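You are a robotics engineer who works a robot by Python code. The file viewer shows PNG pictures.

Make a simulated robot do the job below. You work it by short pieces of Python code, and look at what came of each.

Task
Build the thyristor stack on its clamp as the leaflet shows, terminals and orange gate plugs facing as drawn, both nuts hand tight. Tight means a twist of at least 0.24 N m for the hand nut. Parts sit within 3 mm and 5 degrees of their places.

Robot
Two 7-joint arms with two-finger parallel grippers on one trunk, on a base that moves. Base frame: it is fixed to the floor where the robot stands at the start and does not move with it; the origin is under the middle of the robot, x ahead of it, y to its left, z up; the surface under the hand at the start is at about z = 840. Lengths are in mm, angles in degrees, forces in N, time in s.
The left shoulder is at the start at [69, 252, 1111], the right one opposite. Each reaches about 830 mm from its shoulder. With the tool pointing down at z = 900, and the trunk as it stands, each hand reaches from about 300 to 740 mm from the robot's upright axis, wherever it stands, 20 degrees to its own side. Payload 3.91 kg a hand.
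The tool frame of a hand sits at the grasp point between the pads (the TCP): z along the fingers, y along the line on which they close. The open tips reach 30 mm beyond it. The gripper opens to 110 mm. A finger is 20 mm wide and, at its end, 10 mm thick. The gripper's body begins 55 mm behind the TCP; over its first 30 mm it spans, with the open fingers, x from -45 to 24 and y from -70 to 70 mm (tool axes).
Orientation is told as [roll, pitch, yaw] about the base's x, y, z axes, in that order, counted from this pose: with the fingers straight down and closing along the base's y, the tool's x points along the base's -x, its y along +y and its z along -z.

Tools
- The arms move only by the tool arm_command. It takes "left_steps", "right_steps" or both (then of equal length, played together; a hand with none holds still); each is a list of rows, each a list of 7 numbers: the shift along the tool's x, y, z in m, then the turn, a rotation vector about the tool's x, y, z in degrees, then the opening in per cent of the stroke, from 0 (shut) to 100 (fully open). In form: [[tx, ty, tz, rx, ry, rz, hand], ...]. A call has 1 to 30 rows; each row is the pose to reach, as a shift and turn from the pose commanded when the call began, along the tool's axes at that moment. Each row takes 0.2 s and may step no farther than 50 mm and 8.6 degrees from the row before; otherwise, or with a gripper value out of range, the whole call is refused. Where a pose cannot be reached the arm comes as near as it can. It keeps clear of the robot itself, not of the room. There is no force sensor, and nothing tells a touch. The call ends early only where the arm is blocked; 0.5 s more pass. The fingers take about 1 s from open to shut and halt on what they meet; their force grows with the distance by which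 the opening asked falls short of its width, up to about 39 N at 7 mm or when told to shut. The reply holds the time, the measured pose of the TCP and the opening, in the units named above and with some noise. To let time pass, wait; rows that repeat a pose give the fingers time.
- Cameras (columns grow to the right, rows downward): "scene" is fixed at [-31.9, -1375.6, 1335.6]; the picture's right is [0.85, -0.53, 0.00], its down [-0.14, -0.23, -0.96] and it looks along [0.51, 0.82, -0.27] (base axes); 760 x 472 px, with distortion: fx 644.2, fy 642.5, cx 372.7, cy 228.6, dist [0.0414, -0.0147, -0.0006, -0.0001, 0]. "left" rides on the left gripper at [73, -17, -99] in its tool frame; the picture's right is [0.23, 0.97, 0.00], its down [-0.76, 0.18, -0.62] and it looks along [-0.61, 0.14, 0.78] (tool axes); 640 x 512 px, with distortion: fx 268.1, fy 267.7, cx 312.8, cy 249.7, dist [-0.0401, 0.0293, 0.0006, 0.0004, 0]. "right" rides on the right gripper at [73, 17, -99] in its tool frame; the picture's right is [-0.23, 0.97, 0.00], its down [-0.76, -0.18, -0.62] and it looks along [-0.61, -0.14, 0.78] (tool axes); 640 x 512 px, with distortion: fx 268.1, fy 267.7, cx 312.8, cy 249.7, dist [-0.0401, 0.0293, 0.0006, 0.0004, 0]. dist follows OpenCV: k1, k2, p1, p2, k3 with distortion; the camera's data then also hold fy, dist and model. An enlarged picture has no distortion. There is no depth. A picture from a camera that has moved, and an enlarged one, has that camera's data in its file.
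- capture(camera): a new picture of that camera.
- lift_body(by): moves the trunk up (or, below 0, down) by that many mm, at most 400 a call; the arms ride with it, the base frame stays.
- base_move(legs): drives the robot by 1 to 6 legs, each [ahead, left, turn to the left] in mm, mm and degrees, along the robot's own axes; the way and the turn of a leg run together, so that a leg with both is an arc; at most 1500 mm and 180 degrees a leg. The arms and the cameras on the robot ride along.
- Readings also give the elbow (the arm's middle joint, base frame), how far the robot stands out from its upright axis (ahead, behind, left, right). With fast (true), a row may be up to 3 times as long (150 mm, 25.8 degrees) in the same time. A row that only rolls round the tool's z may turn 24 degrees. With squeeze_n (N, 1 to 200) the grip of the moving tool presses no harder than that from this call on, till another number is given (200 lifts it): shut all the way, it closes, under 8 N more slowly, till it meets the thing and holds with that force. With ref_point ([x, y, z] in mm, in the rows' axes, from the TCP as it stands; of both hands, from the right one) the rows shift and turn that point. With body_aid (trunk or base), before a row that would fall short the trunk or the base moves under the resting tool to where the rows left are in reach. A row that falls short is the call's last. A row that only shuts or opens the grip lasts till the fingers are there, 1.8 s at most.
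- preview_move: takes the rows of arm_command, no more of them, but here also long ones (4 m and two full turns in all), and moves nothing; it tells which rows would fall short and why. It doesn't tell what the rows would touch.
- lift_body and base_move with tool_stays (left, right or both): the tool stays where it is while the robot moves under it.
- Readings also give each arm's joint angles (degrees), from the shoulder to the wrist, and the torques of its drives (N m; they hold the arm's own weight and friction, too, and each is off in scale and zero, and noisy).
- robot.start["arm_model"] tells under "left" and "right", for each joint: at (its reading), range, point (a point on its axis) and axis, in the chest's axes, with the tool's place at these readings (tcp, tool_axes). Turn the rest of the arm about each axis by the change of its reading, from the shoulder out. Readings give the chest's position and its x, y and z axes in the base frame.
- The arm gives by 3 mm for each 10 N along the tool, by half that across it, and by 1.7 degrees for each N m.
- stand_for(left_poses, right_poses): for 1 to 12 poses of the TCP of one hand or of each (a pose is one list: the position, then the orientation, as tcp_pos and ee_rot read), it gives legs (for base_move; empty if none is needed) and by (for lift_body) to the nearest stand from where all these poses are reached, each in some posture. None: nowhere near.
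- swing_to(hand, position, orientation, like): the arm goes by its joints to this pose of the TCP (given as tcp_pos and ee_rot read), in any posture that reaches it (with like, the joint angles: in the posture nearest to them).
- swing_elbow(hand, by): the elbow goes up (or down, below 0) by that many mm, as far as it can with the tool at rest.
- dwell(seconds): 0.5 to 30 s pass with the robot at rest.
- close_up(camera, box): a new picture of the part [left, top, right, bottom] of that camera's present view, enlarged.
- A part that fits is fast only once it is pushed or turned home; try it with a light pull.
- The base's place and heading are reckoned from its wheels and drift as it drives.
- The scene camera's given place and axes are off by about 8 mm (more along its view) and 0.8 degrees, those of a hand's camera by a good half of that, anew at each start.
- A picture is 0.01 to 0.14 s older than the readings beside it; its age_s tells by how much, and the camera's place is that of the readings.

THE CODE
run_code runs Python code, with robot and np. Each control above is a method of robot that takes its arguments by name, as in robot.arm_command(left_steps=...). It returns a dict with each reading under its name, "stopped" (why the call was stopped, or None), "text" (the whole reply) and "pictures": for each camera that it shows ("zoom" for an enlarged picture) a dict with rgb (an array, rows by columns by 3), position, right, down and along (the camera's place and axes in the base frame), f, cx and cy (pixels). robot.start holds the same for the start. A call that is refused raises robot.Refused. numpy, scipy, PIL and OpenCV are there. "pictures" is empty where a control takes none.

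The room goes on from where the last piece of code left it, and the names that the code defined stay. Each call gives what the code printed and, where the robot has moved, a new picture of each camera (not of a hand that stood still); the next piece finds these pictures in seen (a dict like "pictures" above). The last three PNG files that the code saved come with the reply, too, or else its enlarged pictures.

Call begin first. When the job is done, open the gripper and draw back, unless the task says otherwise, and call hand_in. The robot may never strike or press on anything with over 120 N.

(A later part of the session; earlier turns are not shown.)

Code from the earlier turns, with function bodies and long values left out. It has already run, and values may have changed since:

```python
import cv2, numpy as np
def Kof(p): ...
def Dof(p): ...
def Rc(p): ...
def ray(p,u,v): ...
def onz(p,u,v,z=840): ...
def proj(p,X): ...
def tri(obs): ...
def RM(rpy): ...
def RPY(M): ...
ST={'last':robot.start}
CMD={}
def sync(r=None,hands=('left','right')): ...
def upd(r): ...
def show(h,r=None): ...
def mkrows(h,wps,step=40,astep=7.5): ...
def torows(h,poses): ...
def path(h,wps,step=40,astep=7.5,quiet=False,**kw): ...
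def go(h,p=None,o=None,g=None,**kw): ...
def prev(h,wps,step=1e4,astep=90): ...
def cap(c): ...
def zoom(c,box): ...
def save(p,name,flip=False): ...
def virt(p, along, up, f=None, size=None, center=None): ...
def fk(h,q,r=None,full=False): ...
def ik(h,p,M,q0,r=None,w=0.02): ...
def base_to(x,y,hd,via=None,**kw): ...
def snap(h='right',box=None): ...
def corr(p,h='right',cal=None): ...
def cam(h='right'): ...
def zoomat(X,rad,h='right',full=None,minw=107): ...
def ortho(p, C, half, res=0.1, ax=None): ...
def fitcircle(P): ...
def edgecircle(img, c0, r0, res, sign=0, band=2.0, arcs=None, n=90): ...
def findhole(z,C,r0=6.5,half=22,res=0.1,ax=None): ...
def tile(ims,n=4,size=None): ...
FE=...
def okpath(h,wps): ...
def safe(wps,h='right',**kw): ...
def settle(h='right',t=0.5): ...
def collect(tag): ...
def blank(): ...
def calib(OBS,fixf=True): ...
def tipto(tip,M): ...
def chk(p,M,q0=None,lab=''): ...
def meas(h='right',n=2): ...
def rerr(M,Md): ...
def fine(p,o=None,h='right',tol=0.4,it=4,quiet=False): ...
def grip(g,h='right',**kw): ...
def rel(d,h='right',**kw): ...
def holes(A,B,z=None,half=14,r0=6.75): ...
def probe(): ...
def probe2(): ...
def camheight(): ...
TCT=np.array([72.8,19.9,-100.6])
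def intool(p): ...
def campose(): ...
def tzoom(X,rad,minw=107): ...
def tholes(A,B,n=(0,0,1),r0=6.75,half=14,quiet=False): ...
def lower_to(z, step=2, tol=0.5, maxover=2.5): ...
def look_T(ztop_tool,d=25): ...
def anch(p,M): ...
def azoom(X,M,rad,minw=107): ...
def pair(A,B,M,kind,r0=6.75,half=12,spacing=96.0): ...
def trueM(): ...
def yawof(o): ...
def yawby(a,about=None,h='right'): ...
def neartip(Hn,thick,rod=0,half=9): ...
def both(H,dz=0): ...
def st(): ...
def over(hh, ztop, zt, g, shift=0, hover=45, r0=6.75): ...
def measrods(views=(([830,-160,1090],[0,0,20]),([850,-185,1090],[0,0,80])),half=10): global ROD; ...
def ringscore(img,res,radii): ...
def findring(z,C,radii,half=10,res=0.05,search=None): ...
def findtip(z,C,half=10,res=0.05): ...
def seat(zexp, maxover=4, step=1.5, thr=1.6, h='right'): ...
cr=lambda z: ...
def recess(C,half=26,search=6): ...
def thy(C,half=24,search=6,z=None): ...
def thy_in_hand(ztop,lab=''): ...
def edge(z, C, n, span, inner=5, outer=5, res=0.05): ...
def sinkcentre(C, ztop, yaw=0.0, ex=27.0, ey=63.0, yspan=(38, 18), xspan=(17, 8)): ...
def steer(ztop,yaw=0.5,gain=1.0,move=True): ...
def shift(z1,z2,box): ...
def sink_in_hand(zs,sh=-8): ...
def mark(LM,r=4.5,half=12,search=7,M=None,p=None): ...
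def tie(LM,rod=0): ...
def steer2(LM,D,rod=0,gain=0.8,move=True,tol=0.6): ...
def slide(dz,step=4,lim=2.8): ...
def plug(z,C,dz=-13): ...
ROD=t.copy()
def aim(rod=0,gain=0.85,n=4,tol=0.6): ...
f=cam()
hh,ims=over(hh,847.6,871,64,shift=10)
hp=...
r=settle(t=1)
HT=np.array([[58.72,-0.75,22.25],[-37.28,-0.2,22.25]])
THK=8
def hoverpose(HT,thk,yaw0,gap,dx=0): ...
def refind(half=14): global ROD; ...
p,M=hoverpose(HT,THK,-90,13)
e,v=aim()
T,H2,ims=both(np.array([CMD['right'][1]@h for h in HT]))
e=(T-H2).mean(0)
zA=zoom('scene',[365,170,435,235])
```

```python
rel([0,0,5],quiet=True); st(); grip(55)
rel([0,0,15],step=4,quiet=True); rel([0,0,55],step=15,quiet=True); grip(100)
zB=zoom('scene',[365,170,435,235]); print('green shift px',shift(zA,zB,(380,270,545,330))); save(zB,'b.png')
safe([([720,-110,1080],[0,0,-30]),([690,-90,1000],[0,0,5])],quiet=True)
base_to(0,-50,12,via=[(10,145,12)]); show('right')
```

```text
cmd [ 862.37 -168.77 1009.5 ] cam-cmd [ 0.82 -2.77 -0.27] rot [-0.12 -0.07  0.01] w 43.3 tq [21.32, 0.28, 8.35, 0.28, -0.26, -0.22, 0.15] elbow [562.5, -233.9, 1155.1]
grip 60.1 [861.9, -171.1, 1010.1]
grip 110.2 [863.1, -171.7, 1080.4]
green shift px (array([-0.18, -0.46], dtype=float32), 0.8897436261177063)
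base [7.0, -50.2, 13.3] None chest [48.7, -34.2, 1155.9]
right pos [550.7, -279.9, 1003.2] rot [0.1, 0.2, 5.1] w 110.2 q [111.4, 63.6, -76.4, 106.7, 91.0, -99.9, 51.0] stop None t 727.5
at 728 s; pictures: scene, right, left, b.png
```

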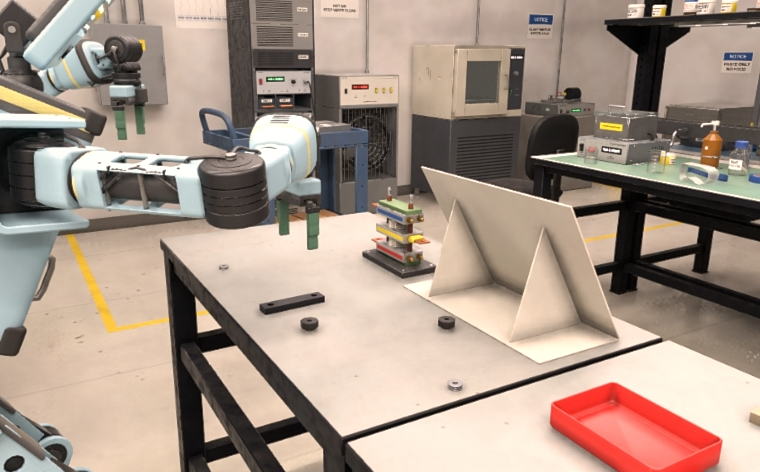

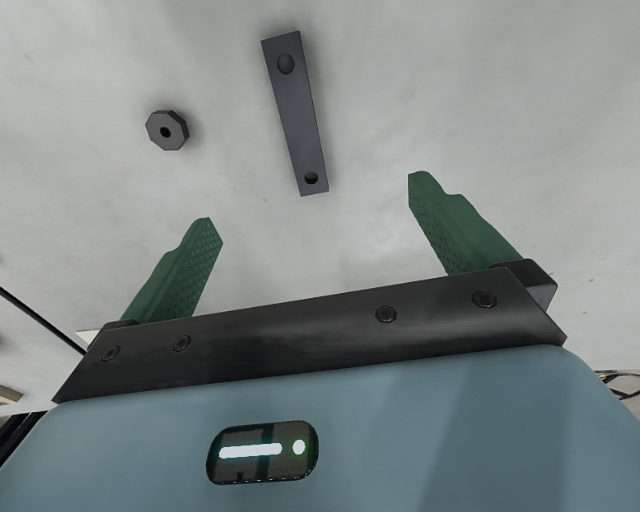

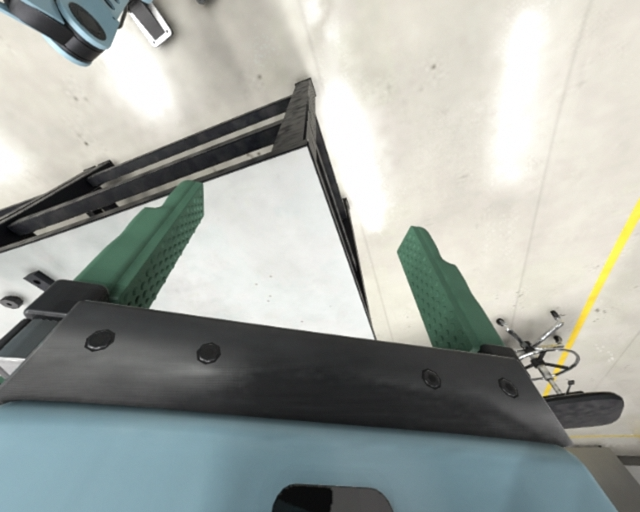

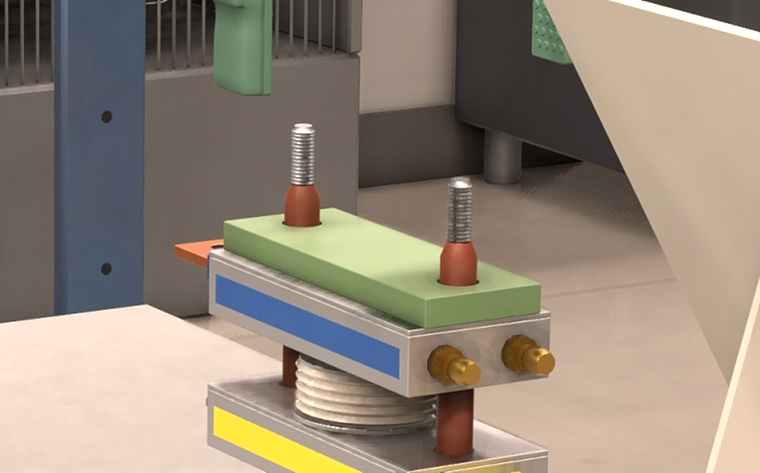

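```python
f=cam(); hh,ims=holes(onz(f,286,64,853.6),onz(f,311,178,853.6))
hh,ims=over(hh,853.6,871.5,52,shift=16); print(np.linalg.norm(hh[0]-hh[1]))
rel([0,0,874-CMD['right'][0][2]],step=8,quiet=True)
lower_to(871.3,maxover=1.5)
grip(0); p=st(); ZS=p[2]-853.6; o,ims,_=tholes([64,0,ZS],[-32,0,ZS])
rel([0,0,8],step=2,quiet=True); r=settle(t=1); print(r['right_grip_width']); o,ims,_=tholes([64,0,ZS],[-32,0,ZS]); save(tile(ims),'a.png')
save(zoom('scene',[250,270,340,335]),'b.png')
```

```text
hole [ 486.04 -289.57  853.6 ] r 6.80 sd 0.04 fr 0.98 sc 18
  hole [ 580.65 -283.31  853.6 ] r 6.76 sd 0.05 fr 0.98 sc 50
  hole [ 485.95 -288.06  853.6 ] r 6.80 sd 0.05 fr 0.91 sc 17
  hole [ 580.61 -281.87  853.6 ] r 6.68 sd 0.10 fr 1.00 sc 76
off [1.85 0.76 0.32] yaw 3.737235981718328 centre [ 549.25 -283.92  853.6 ]
94.86985003081766
lowered: true 870.3 cmd 870.3 [16.06, 2.26, 10.57, 1.22, 0.02, -0.04, 0.12]
grip 29.7 [551.9, -284.9, 870.1]
cmd [ 551.1  -283.16  870.27] cam-cmd [ 1.05 -2.01  0.18] rot [ 0.01  0.19 -0.07] w 29.7 tq [15.68, 2.07, 10.55, 0.87, -0.06, -0.06, 0.19] elbow [348.5, -516.7, 1099.5]
  hole(tool) [66.21  4.97 16.85] r 6.469 sd 0.42 fr 1.00 sc 10
  hole(tool) [-30.04  -0.16  16.85] r 6.648 sd 0.08 fr 0.98 sc 84
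  spacing 96.38
29.7
  hole(tool) [66.97  4.54 16.85] r 5.878 sd 0.37 fr 1.00 sc 14
  hole(tool) [-29.98  -0.14  16.85] r 6.695 sd 0.11 fr 0.99 sc 71
  spacing 97.06
at 737 s; pictures: scene, right, a.png, b.png
```

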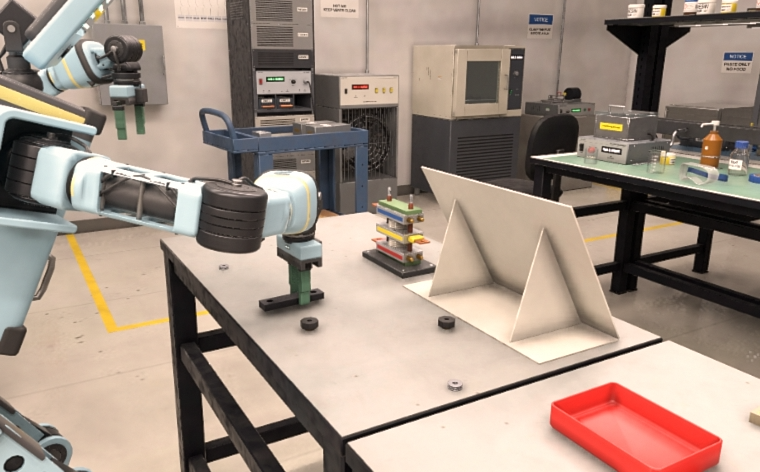

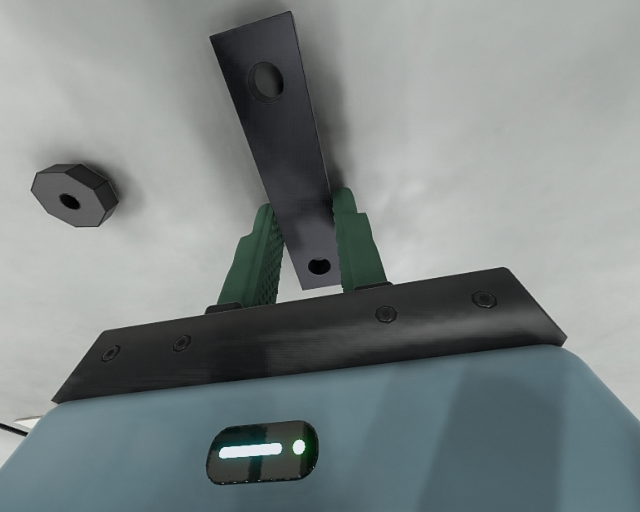

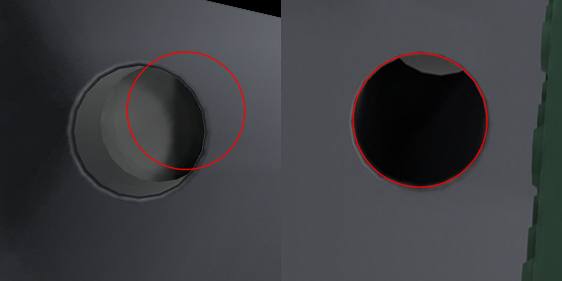

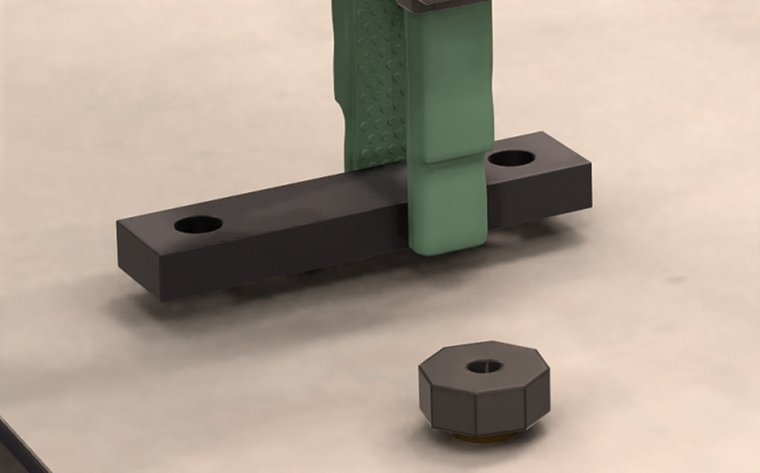

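```python
HT=np.array([[64.8,-0.4,18.2],[-31.2,-0.35,18.2]]); THK=12
rel([0,0,45],step=8,quiet=True)
base_to(150,147,12,via=[(20,147,12)])
safe([([700,-100,1000],[0,0,-89])],step=14,astep=5,quiet=True)
p,M=hoverpose(HT,THK,-90,14,-62); safe([([740,-150,p[2]],M),(p,M)],step=14)
v=refind()
M=trueM(); ims=[]
for h in HT:
    d=findring(azoom(M@h,M,14),M@h,[6.75],12,0.05,search=4); print(M.T@d['P'],d['score']); ims.append(d['vis'])
save(tile(ims),'a.png')
```

```text
base [141.6, 152.1, 13.2] stopped in leg 2: the robot was blocked (the scanner: something stands in the base's way); the commanded pose is now the measured one chest [182.9, 162.7, 1157.7]
right pos [799.9, -175.2, 1064.6] rot [0.0, 0.1, -88.7] w 29.7 q [119.2, 54.6, -74.6, 68.6, 85.0, -107.3, 115.1] stop None t 753.6
   err [-0.89  1.13  0.2 ] [0.1  0.   0.34]
tip [ 860.7 -108.9 1020.2] 0.97
tip [ 862.51 -204.99 1020.2 ] 0.96
spacing 96.10 yaw 91.08
[64.95 -0.55 18.2 ] 0.9480258822441101
[-31.2  -0.4  18.2] 0.9324057102203369
at 754 s; pictures: scene, right, left, a.png
```

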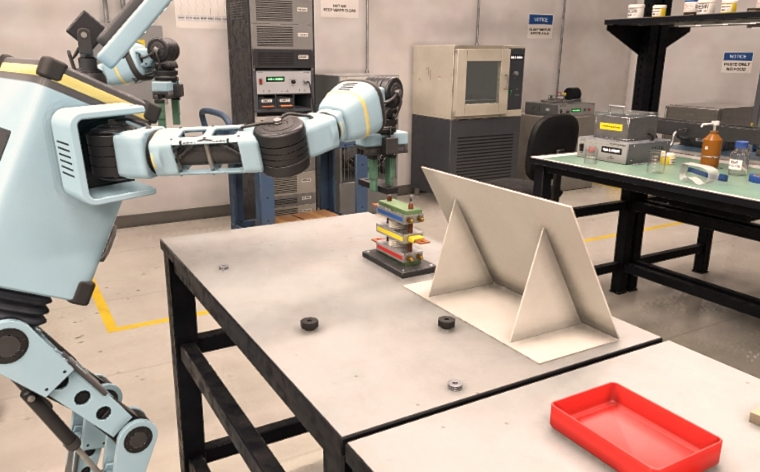

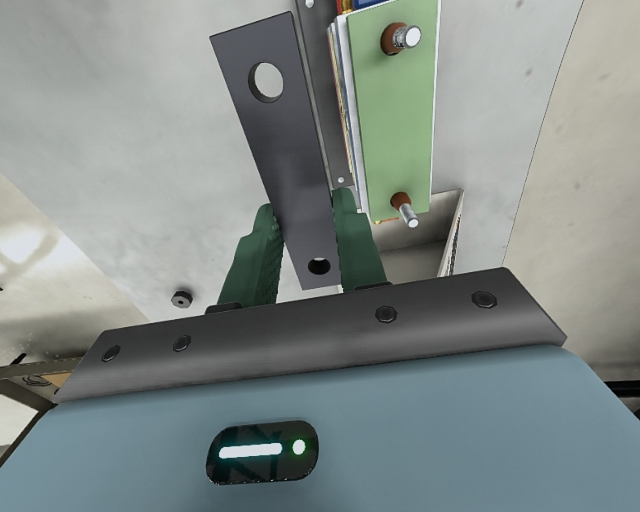

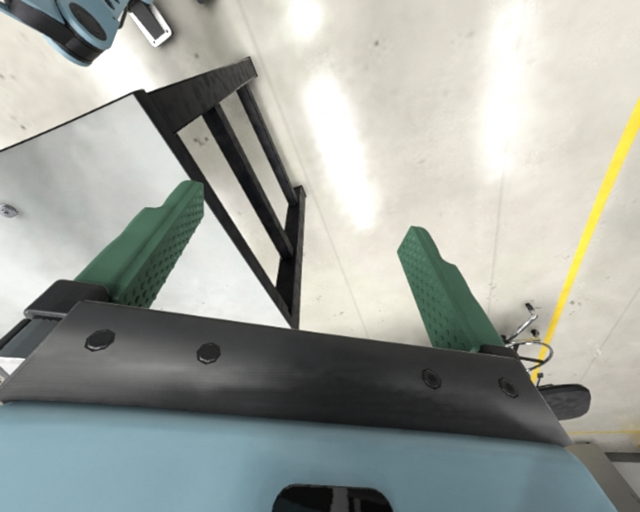

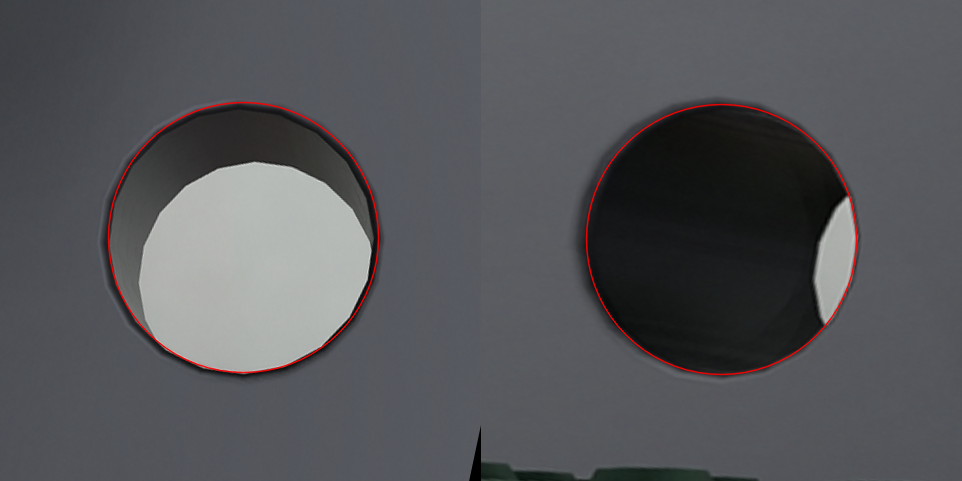

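```python
HT=np.array([[64.9,-0.55,18.2],[-31.1,-0.4,18.2]])
p,M=hoverpose(HT,THK,-90,13); safe([(p,M)],step=14,quiet=True); rel([0,0,-8],step=3,quiet=True)
e,v=aim(); assert np.hypot(*e[:2])<1.3
slide(-8,2); slide(-9,2)
T,H2,ims=both(np.array([CMD['right'][1]@h for h in HT])); e=(T-H2).mean(0); assert np.hypot(*e[:2])<3
rel([e[0]*0.8,e[1]*0.8,-3],quiet=True)
slide(1021.5-CMD['right'][0][2],2.5)
zs=seat(1017,maxover=3)
zA=zoom('scene',[365,170,435,235]); save(zA,'b.png')
```

```text
TCP [ 862.16 -174.04 1053.22] tip-hole [  0.4    0.25 -14.87] pred [  0.3    0.25 -14.87] gap under part 2.9 score 0.9
cmd [ 862.37 -173.78 1047.4 ] cam-cmd [-0.97 -1.19 -1.51] rot [ 0.07 -0.06  0.25] w 29.7 tq [25.29, -1.42, 7.83, 2.02, 0.13, 0.08, 0.17] elbow [561.5, -213.3, 1171.0]
cmd [ 862.37 -173.78 1038.4 ] cam-cmd [-0.46 -0.09 -1.76] rot [ 0.17 -0.13  0.16] w 29.7 tq [24.76, -1.21, 8.49, 1.43, 0.09, 0.05, 0.11] elbow [560.9, -209.9, 1165.1]
  tip [ -1.27  64.53 -16.55] [  0.49 -31.45 -16.55] s 1.000 [(1.0, 0.0, 0.0), (1.0, 0.0, 0.0)]
TCP [ 862.02 -173.88 1036.75] tip-hole [ 0.45 -0.38  1.55] [ 0.29 -0.38  1.7 ] dyaw -0.10 w 29.7
cmd [ 862.67 -174.08 1021.5 ] cam-cmd [ 0.44  1.21 -3.16] rot [ 0.1  -0.09  0.14] w 29.7 tq [24.71, -0.56, 8.33, 2.13, 0.11, 0.11, 0.14] elbow [561.5, -217.8, 1155.8]
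cmd [ 862.67 -174.08 1021.5 ] cam-cmd [ 0.47  1.23 -3.18] rot [ 0.11 -0.11  0.14] w 29.7 tq [24.53, -0.27, 8.08, 1.35, 0.15, 0.09, 0.16] elbow [561.5, -217.8, 1155.8]
cmd [ 862.67 -174.08 1020.  ] cam-cmd [ 0.45  1.03 -1.75] rot [ 0.17 -0.1   0.13] w 29.7 tq [22.7, -0.52, 7.46, 1.73, 0.08, 0.1, 0.14] elbow [560.6, -215.0, 1158.3]
cmd [ 862.67 -174.08 1018.5 ] cam-cmd [ 0.86  0.89 -0.28] rot [ 0.21 -0.03  0.16] w 29.7 tq [20.86, 0.01, 6.73, 1.33, -0.05, 0.31, 0.18] elbow [559.9, -215.9, 1154.5]
cmd [ 862.67 -174.08 1017.  ] cam-cmd [0.45 0.01 1.88] rot [0.18 0.05 0.25] w 29.7 tq [20.04, -0.51, 6.01, 1.2, -0.13, 0.42, 0.17] elbow [559.9, -215.9, 1154.5]
seat z 1018.8815044381706 expected 1017
at 767 s; pictures: scene, right, b.png
```

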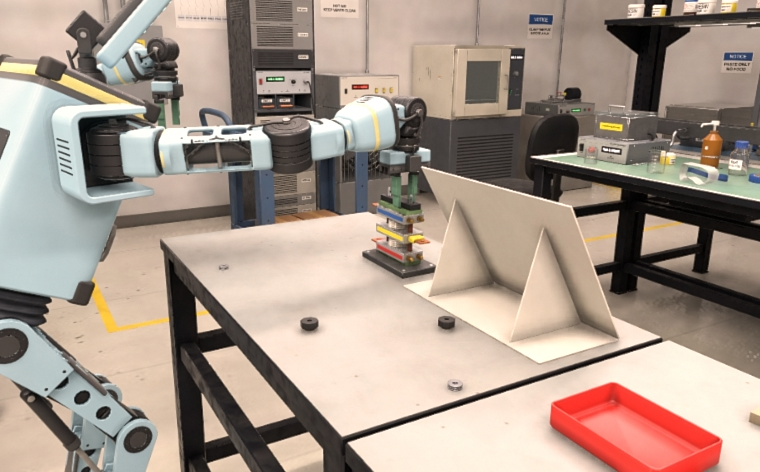

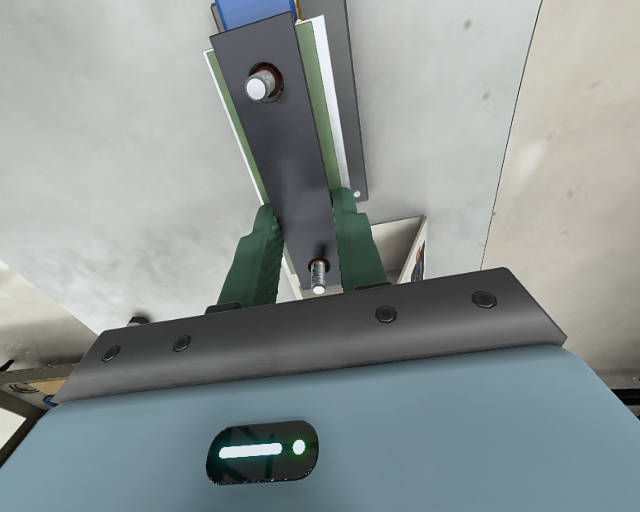

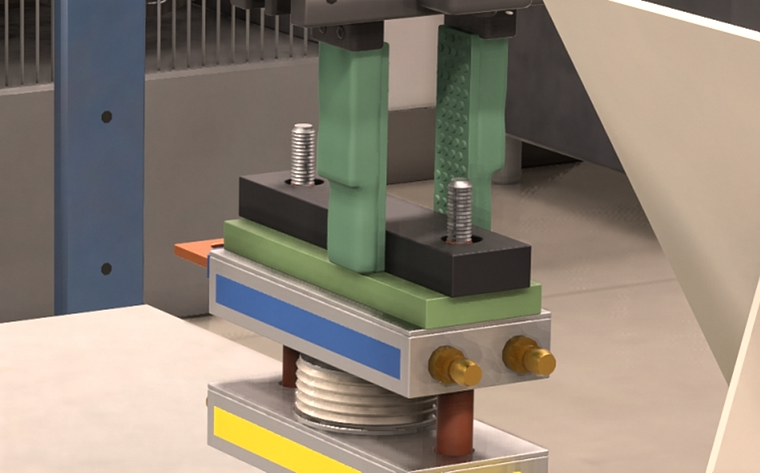

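```python
rel([0,0,3.8],quiet=True); st(); grip(42)
rel([0,0,15],step=4,quiet=True); rel([0,0,50],step=15,quiet=True); grip(60)
zB=zoom('scene',[365,170,435,235]); print('bar shift px',shift(zA,zB,(400,245,535,300))); save(zB,'b.png')
safe([([720,-110,1080],[0,0,-30]),([690,-90,990],[0,0,0])],quiet=True)
base_to(-50,225,13,via=[(-50,152,13)]); show('right')
```

```text
cmd [ 862.67 -174.08 1020.8 ] cam-cmd [ 0.44 -0.   -1.84] rot [0.11 0.02 0.21] w 29.7 tq [23.87, -0.4, 7.79, 1.57, -0.08, 0.2, 0.17] elbow [560.6, -216.8, 1153.7]
grip 46.7 [862.8, -174.0, 1020.4]
grip 65.6 [862.4, -176.5, 1084.4]
bar shift px (array([ 0.15, -0.55], dtype=float32), 0.9761509299278259)
base [-45.6, 228.2, 12.7] None chest [-4.4, 236.2, 1154.2]
right pos [501.1, -18.4, 988.4] rot [0.0, -0.2, -0.1] w 65.6 q [112.2, 64.4, -79.2, 106.2, 90.3, -97.5, 54.4] stop None t 779.3
at 779 s; pictures: scene, right, left, b.png
```

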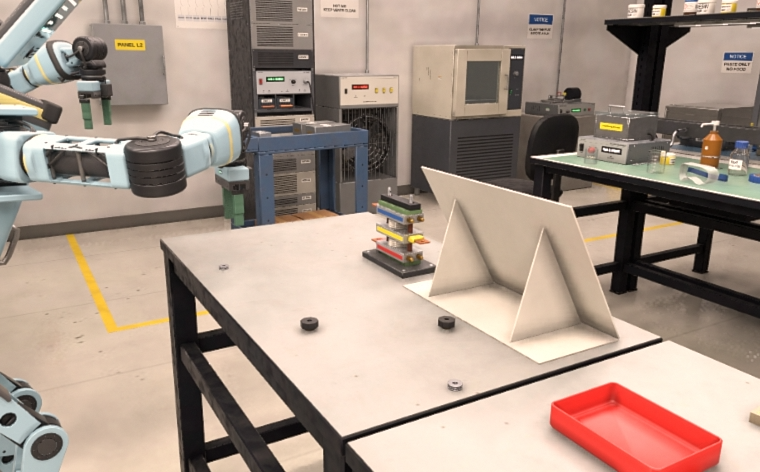

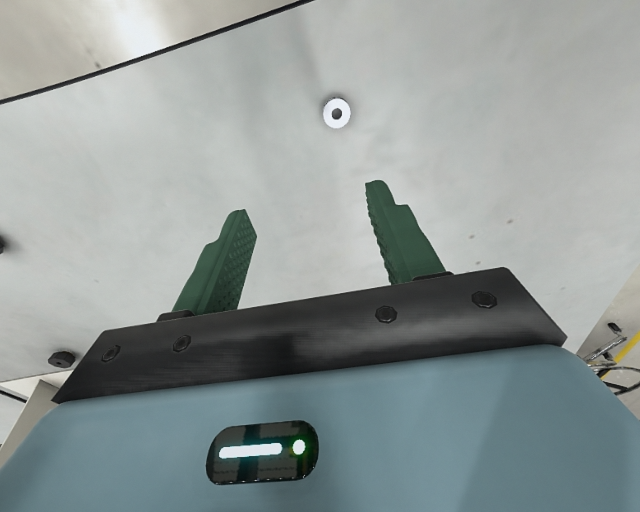

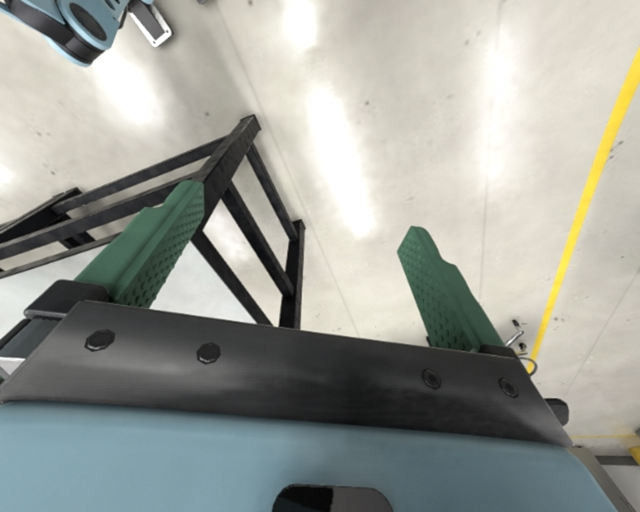

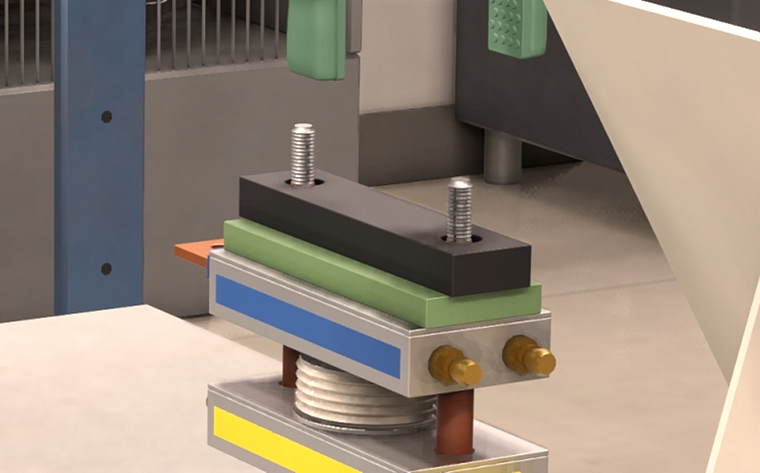

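```python
f=cam(); SP=onz(f,337,113,848.6); print(SP)
def bestring(z,C,rs,half=16,search=5,res=0.05):
    return max(((findring(z,np.array(C,float),[r],half,res,search=search),r) for r in rs),key=lambda t:t[0]['score'])
obs=[];ims=[]
for yaw in (90,0):
    safe([([SP[0],SP[1],885],[0,0,yaw],45)],quiet=True,step=25); settle(); z=zoomat(SP,16)
    d,r=bestring(z,SP,np.arange(4.0,5.1,0.1)); d2,r2=bestring(z,d['P'],np.arange(10.5,12.6,0.1),search=0.6)
    print(d['P'],r,d['score'],d2['P'],r2,d2['score']); obs.append((z,*proj(z,d['P'])[0])); ims+= [d['vis']]
print(tri(obs)); save(tile(ims),'a.png'); save(zoom('scene',[190,235,260,290]),'b.png')
```

```text
[477.09   9.66 848.6 ]
[479.44   9.41 848.6 ] 4.199999999999999 0.903449535369873 [479.44   9.31 848.6 ] 11.099999999999998 0.8111249208450317
[477.14  10.46 848.6 ] 4.299999999999999 0.9591463208198547 [477.04  10.41 848.6 ] 10.999999999999998 0.9296417236328125
(array([479.26,  10.37, 845.99]), [0.6932315929952751, 0.6932315929952766])
at 786 s; pictures: scene, right, a.png, b.png
```

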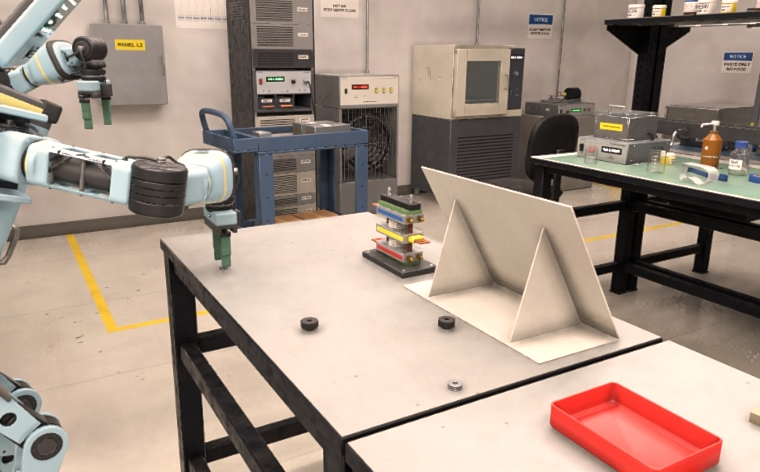

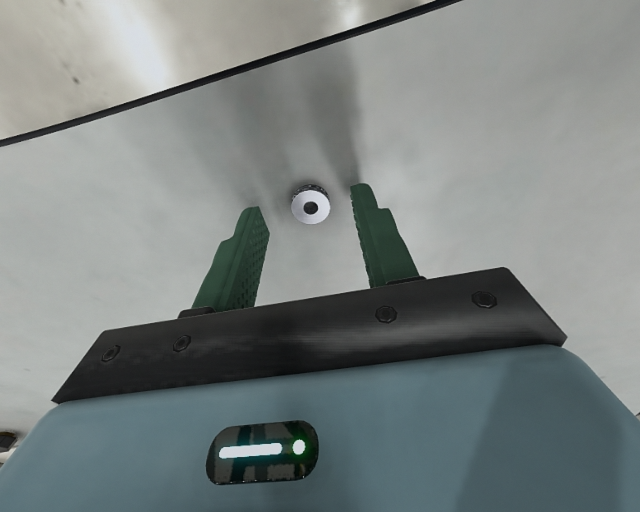

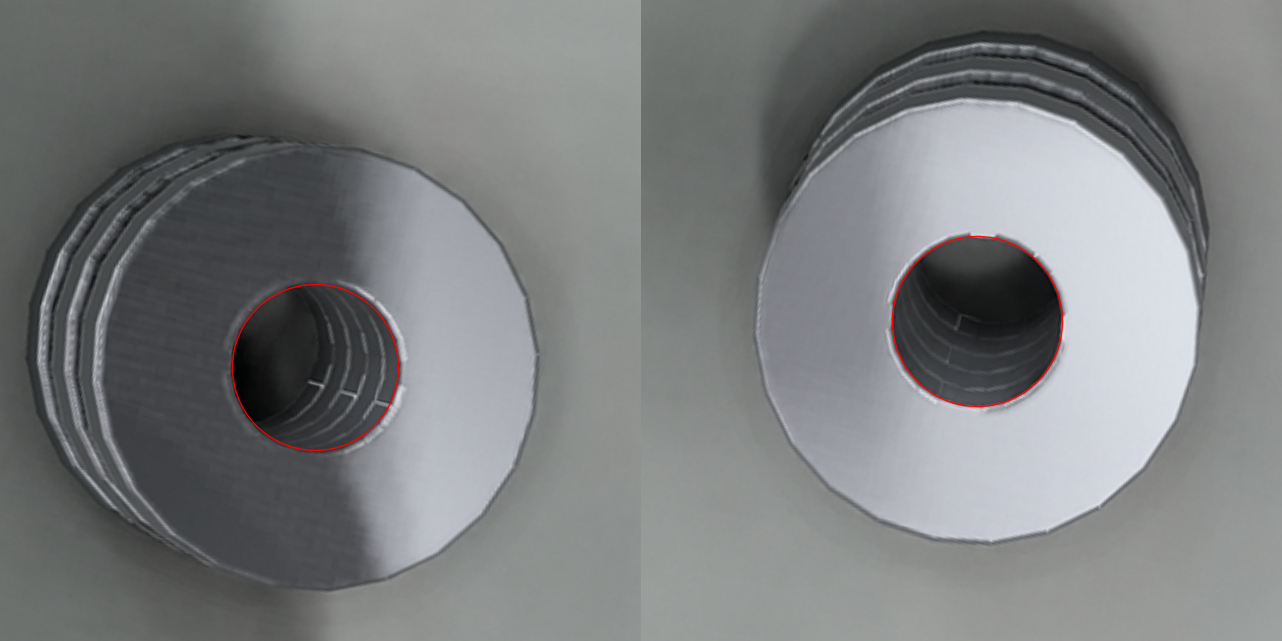

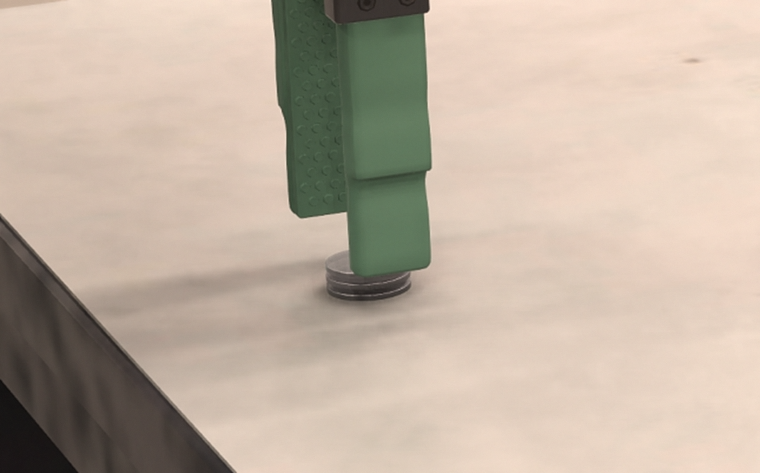

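```python
def ring_in_hand(zt,radii,half=16,search=6,lab=''):
    settle(); M=trueM(); X=M@np.array([0,0,zt]); z=azoom(X,M,max(radii)+5); d=findring(z,X,radii,half,0.05,search=search)
    c=M.T@d['P']; print(lab,'centre in tool',c,'score %.2f'%d['score'],'w',ST['last']['right_grip_width']); return c,d['vis']
def touch(zexp=869.6,over=1.2):
    # lower until the readings say we are at zexp and the command is a little below the free-air offset
    p=st(); off=(p[2]+ST['last']['right_tcp_pos'][2])/2-CMD['right'][0][2]; tq0=ST['last']['right_joint torques'][0]
    rel([0,0,zexp-off+0.8-CMD['right'][0][2]],step=2,quiet=True)
    for i in range(6):
        p=st(); tq=ST['last']['right_joint torques'][0]; zt=(p[2]+ST['last']['right_tcp_pos'][2])/2
        if (tq<tq0-1.0 and zt<zexp+1.2) or CMD['right'][0][2]<zexp-off-3.5: break
        rel([0,0,-1],quiet=True)
def centre_on(ztop,radii,tol=0.8,n=3,**kw):
    for i in range(n):
        settle(); c,v=ring_in_hand(campose()[0][2]-ztop,radii,**kw); e=CMD['right'][1]@c
        if np.hypot(*e[:2])<tol: break
        rel([e[0]*.85,e[1]*.85,0],quiet=True)
centre_on(847.6,[4.28,11.1])
rel([0,0,874-CMD['right'][0][2]],step=4,quiet=True); centre_on(847.6,[4.28,11.1])
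touch()
grip(0); c,v=ring_in_hand(22,[4.28,11.1])
rel([0,0,8],step=2,quiet=True); settle(t=1); c,v=ring_in_hand(22,[4.28,11.1]); save(v,'a.png'); save(zoom('scene',[190,235,260,290]),'b.png')
```

```text
centre in tool [-1.5   1.35 36.04] score 0.94 w 49.9
 centre in tool [-0.7   0.4  37.24] score 0.93 w 49.9
 centre in tool [ 0.05 -0.4  36.75] score 0.93 w 49.9
 centre in tool [ 0.95  0.1  25.75] score 0.92 w 49.9
 centre in tool [-0.3  -0.4  26.33] score 0.93 w 49.9
cmd [478.15  11.24 874.  ] cam-cmd [ 0.58 -1.   -0.07] rot [-0.18  0.1  -0.13] w 49.9 tq [15.29, 1.87, 11.28, 1.18, 0.0, 0.02, 0.17] elbow [300.0, -239.6, 1090.9]
cmd [478.15  11.24 869.74] cam-cmd [-0.28 -0.8   0.6 ] rot [-0.23  0.02 -0.07] w 49.9 tq [15.14, 2.01, 10.62, 1.53, 0.0, 0.08, 0.19] elbow [301.7, -239.3, 1092.7]
cmd [478.15  11.24 868.74] cam-cmd [ 0.01 -0.25  0.45] rot [-0.26  0.07 -0.14] w 49.6 tq [15.22, 1.52, 10.52, 1.1, -0.07, 0.25, 0.14] elbow [299.7, -241.8, 1090.3]
cmd [478.15  11.24 867.74] cam-cmd [ 0.01 -0.21  1.39] rot [-0.18  0.02 -0.14] w 49.6 tq [13.85, 1.79, 10.02, 1.24, 0.08, 0.21, 0.14] elbow [299.7, -241.8, 1090.3]
grip 21.3 [478.6, 12.3, 870.1]
 centre in tool [-0.9  -0.05 22.  ] score 0.76 w 21.3
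 centre in tool [-0.9  -0.05 22.  ] score 0.74 w 21.3
at 802 s; pictures: scene, right, a.png, b.png
```

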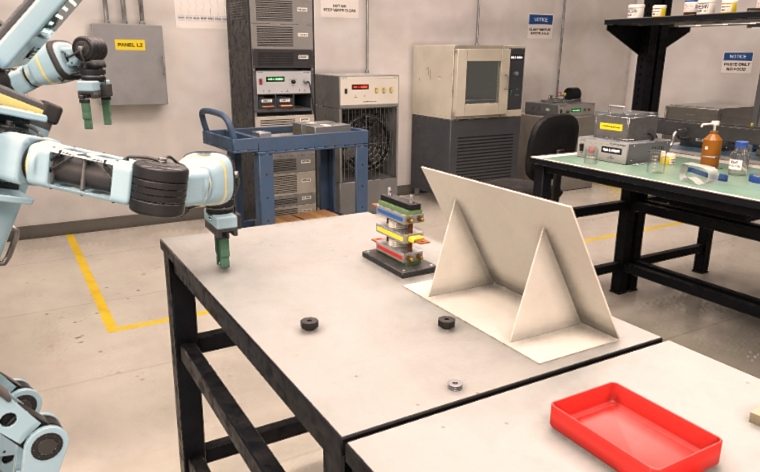

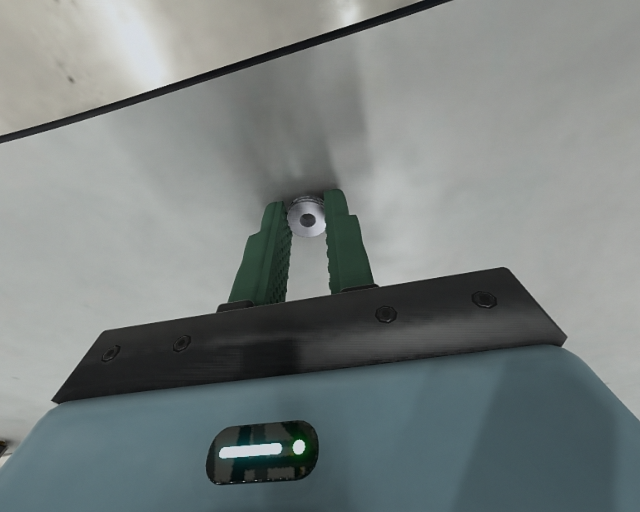

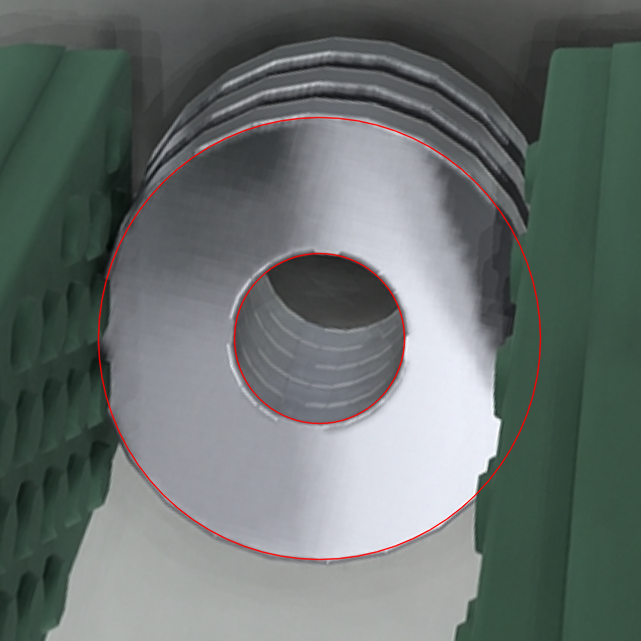

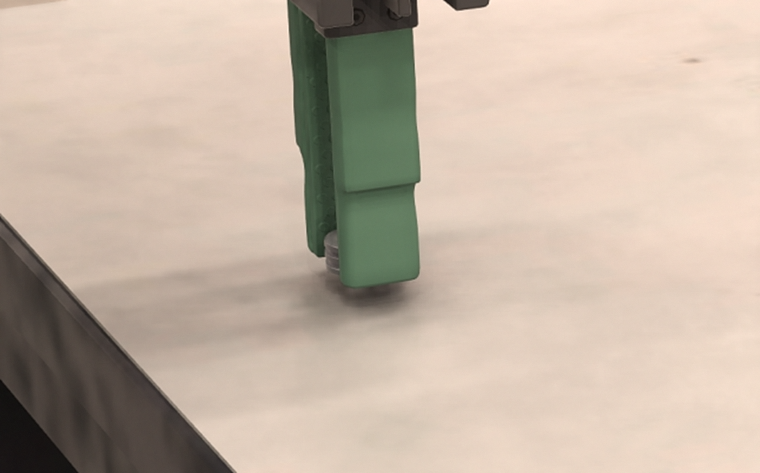

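```python
CS=c.copy()
rel([0,0,45],step=8,quiet=True); safe([([500,0,1000],None)],step=14,quiet=True)
base_to(140,150,13,via=[(20,150,13)])
safe([([740,-109,1092],[0,0,0]),([ROD[0][0],ROD[0][1],1092],None)],step=15)
v=refind(); c,v2=ring_in_hand(22,[4.28,11.1]); save(v,'a.png')
```

```text
base [133.2, 147.1, 13.0] None chest [177.1, 157.8, 1151.1]
right pos [861.2, -106.8, 1091.3] rot [-0.2, -0.1, 0.0] w 21.3 q [125.4, 31.6, -76.4, 36.7, 79.6, -107.1, 17.1] stop None t 811.6
   err [ 0.5  2.1 -0.7] [-0.2 -0.1 -0. ]
tip [ 861.4 -106.2 1020.2] 0.95
tip [ 863.41 -202.63 1020.2 ] 0.97
spacing 96.45 yaw 91.19
 centre in tool [-0.95 -0.1  22.  ] score 0.75 w 21.3
at 813 s; pictures: scene, right, left, a.png
```

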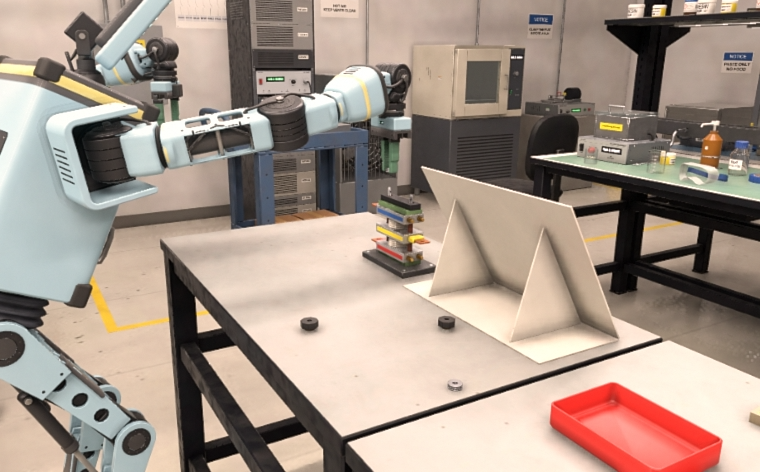

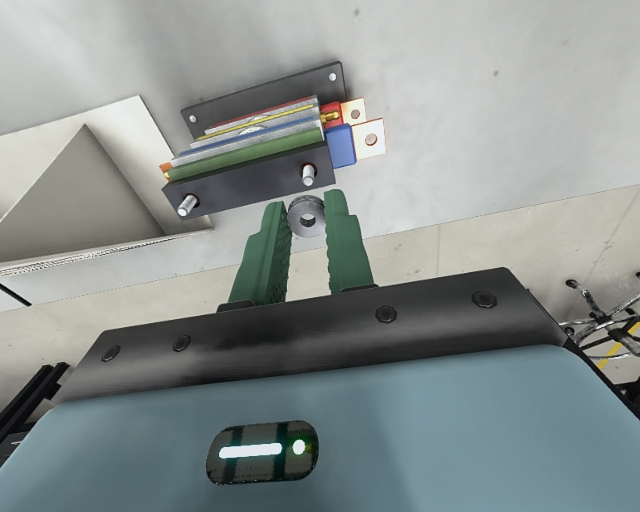

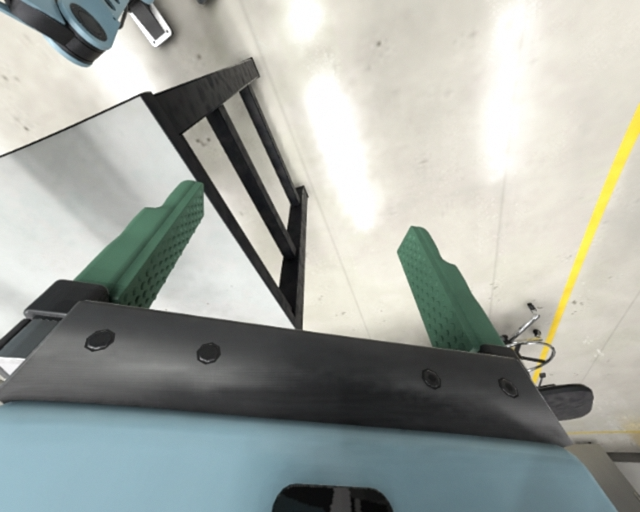

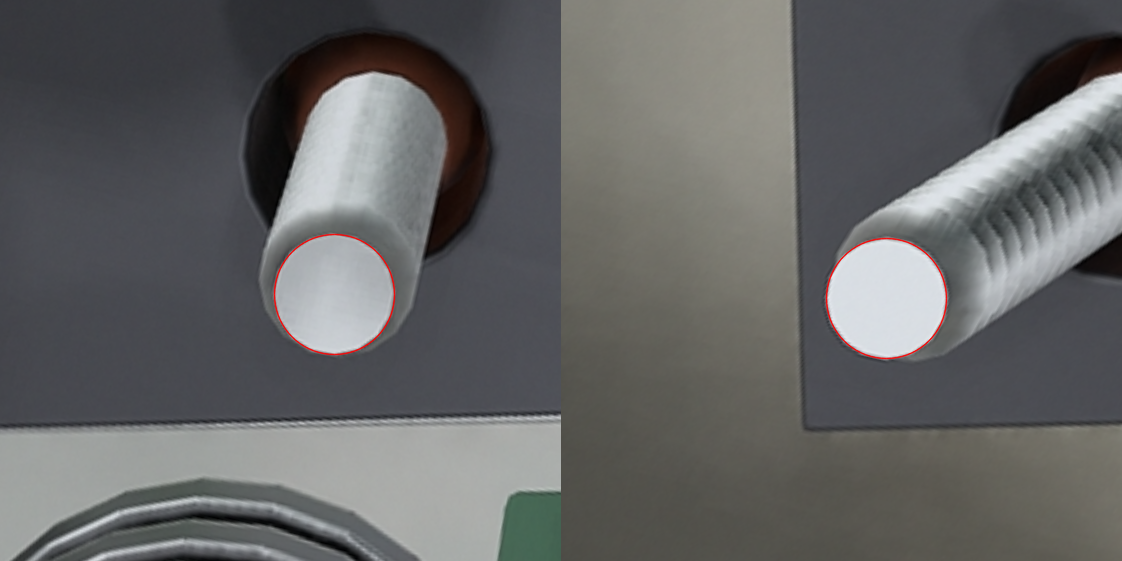

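```python
def tie2(rod,LM):
    settle(); M=trueM(); p=campose()[0]
    T,ims=pair(ROD[0]-p,ROD[1]-p,M,'tip',half=9)
    X=T[rod]+(np.array(LM)-ROD[rod]); d=findring(azoom(X,M,14),X,[4.6],12,0.05,search=6)
    print('mark rel tip',d['P']-T[rod],'%.2f'%d['score'],'tip rel TCP',T[rod])
    return dict(rod=rod,other=T[1-rod]-T[rod],mark=d['P']-T[rod],tip=ROD[rod].copy()),tile(ims+[cv2.resize(d['vis'],(300,300))])
def locate(K):
    settle(); M=trueM(); p=campose()[0]; T0=K['tip']-p; c=M@TCT; A=np.zeros((3,3)); b=np.zeros(3); sc=[]; rays=[]
    for key,r in (('other',3.02),('mark',4.6)):
        X=T0+K[key]; d=findring(azoom(X,M,14),X,[r],11,0.05,search=5.5); sc.append(round(d['score'],2))
        u=(d['P']-c)/np.linalg.norm(d['P']-c); Pm=np.eye(3)-np.outer(u,u); A+=Pm; b+=Pm@(c-K[key]); rays.append((Pm,key))
    T=np.linalg.solve(A,b); res=[np.linalg.norm(Pm@(T+K[k]-c)) for Pm,k in rays]
    if min(sc)<0.6: print('weak landmarks',sc)
    return T,M,sc,res,T0
def steer3(K,C,bottom,gain=0.8,move=True,tol=0.4):
    T,M,sc,res,T0=locate(K); B=M@np.array([C[0],C[1],bottom]); e=(T-B)[:2]; gap=B[2]-T[2]
    print('tip-bore',e,'gap %.2f'%gap,'| readings',(T0-B),'sc',sc,'res',np.round(res,2),'cmd z %.1f'%CMD['right'][0][2],'tq1',ST['last']['right_joint torques'][0])
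    if move and tol<np.hypot(*e)<5: rel([e[0]*gain,e[1]*gain,0],quiet=True)
    return e,gap
def boreview(C,bottom,ztop):
    M=trueM(); X=M@np.array([C[0],C[1],bottom]); img,_=ortho(azoom(X,M,10),X,10,0.04); cv2.circle(img,(250,250),75,(255,0,0),1); return img
u=(ROD[0]-ROD[1])/96
K,v=tie2(0,np.r_[(ROD[0]+u*50)[:2],970.]); save(v,'a.png')
steer3(K,CS,30)
rel([0,0,-30],step=6,quiet=True); e,gap=steer3(K,CS,30)
rel([0,0,-(gap-3)],step=2,quiet=True)
for i in range(5):
    e,gap=steer3(K,CS,30)
    if np.hypot(*e)<=0.4: break
save(boreview(CS,30,22),'c.png'); save(zoom('scene',[370,170,410,205]),'b.png')
```

```text
tip [ -0.1   -0.29 -70.07] [  1.89 -96.27 -70.07] s 0.995 [(1.0, 0.0, 0.0), (1.0, 0.0, 0.0)]
mark rel tip [ -2.04  51.34 -50.2 ] 0.94 tip rel TCP [ -0.1   -0.29 -70.07]
tip-bore [-1.02 -0.23] gap 40.08 | readings [ -0.72  -0.31 -40.87] sc [0.96, 0.94] res [0. 0.] cmd z 1092.0 tq1 24.08
tip-bore [0.   1.33] gap 8.24 | readings [ 0.63  1.16 -8.25] sc [0.95, 0.94] res [0.11 0.11] cmd z 1062.0 tq1 23.63
tip-bore [0.93 0.32] gap 4.76 | readings [ 2.31  1.47 -2.57] sc [0.92, 0.94] res [0.11 0.11] cmd z 1056.8 tq1 23.87
tip-bore [-0.61  0.03] gap 4.63 | readings [-0.71  0.09 -5.41] sc [0.97, 0.93] res [0.1 0.1] cmd z 1056.8 tq1 23.91
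tip-bore [-0.09  0.95] gap 4.55 | readings [ 0.97  1.41 -4.99] sc [0.96, 0.93] res [0.1 0.1] cmd z 1056.8 tq1 23.43
tip-bore [ 0.32 -0.46] gap 5.51 | readings [ 0.94 -0.8  -6.29] sc [0.96, 0.93] res [0.07 0.07] cmd z 1056.8 tq1 23.84
tip-bore [0.03 0.32] gap 5.38 | readings [ 0.73  1.   -5.63] sc [0.96, 0.93] res [0.09 0.09] cmd z 1056.8 tq1 22.99
at 822 s; pictures: scene, right, a.png, c.png, b.png
```

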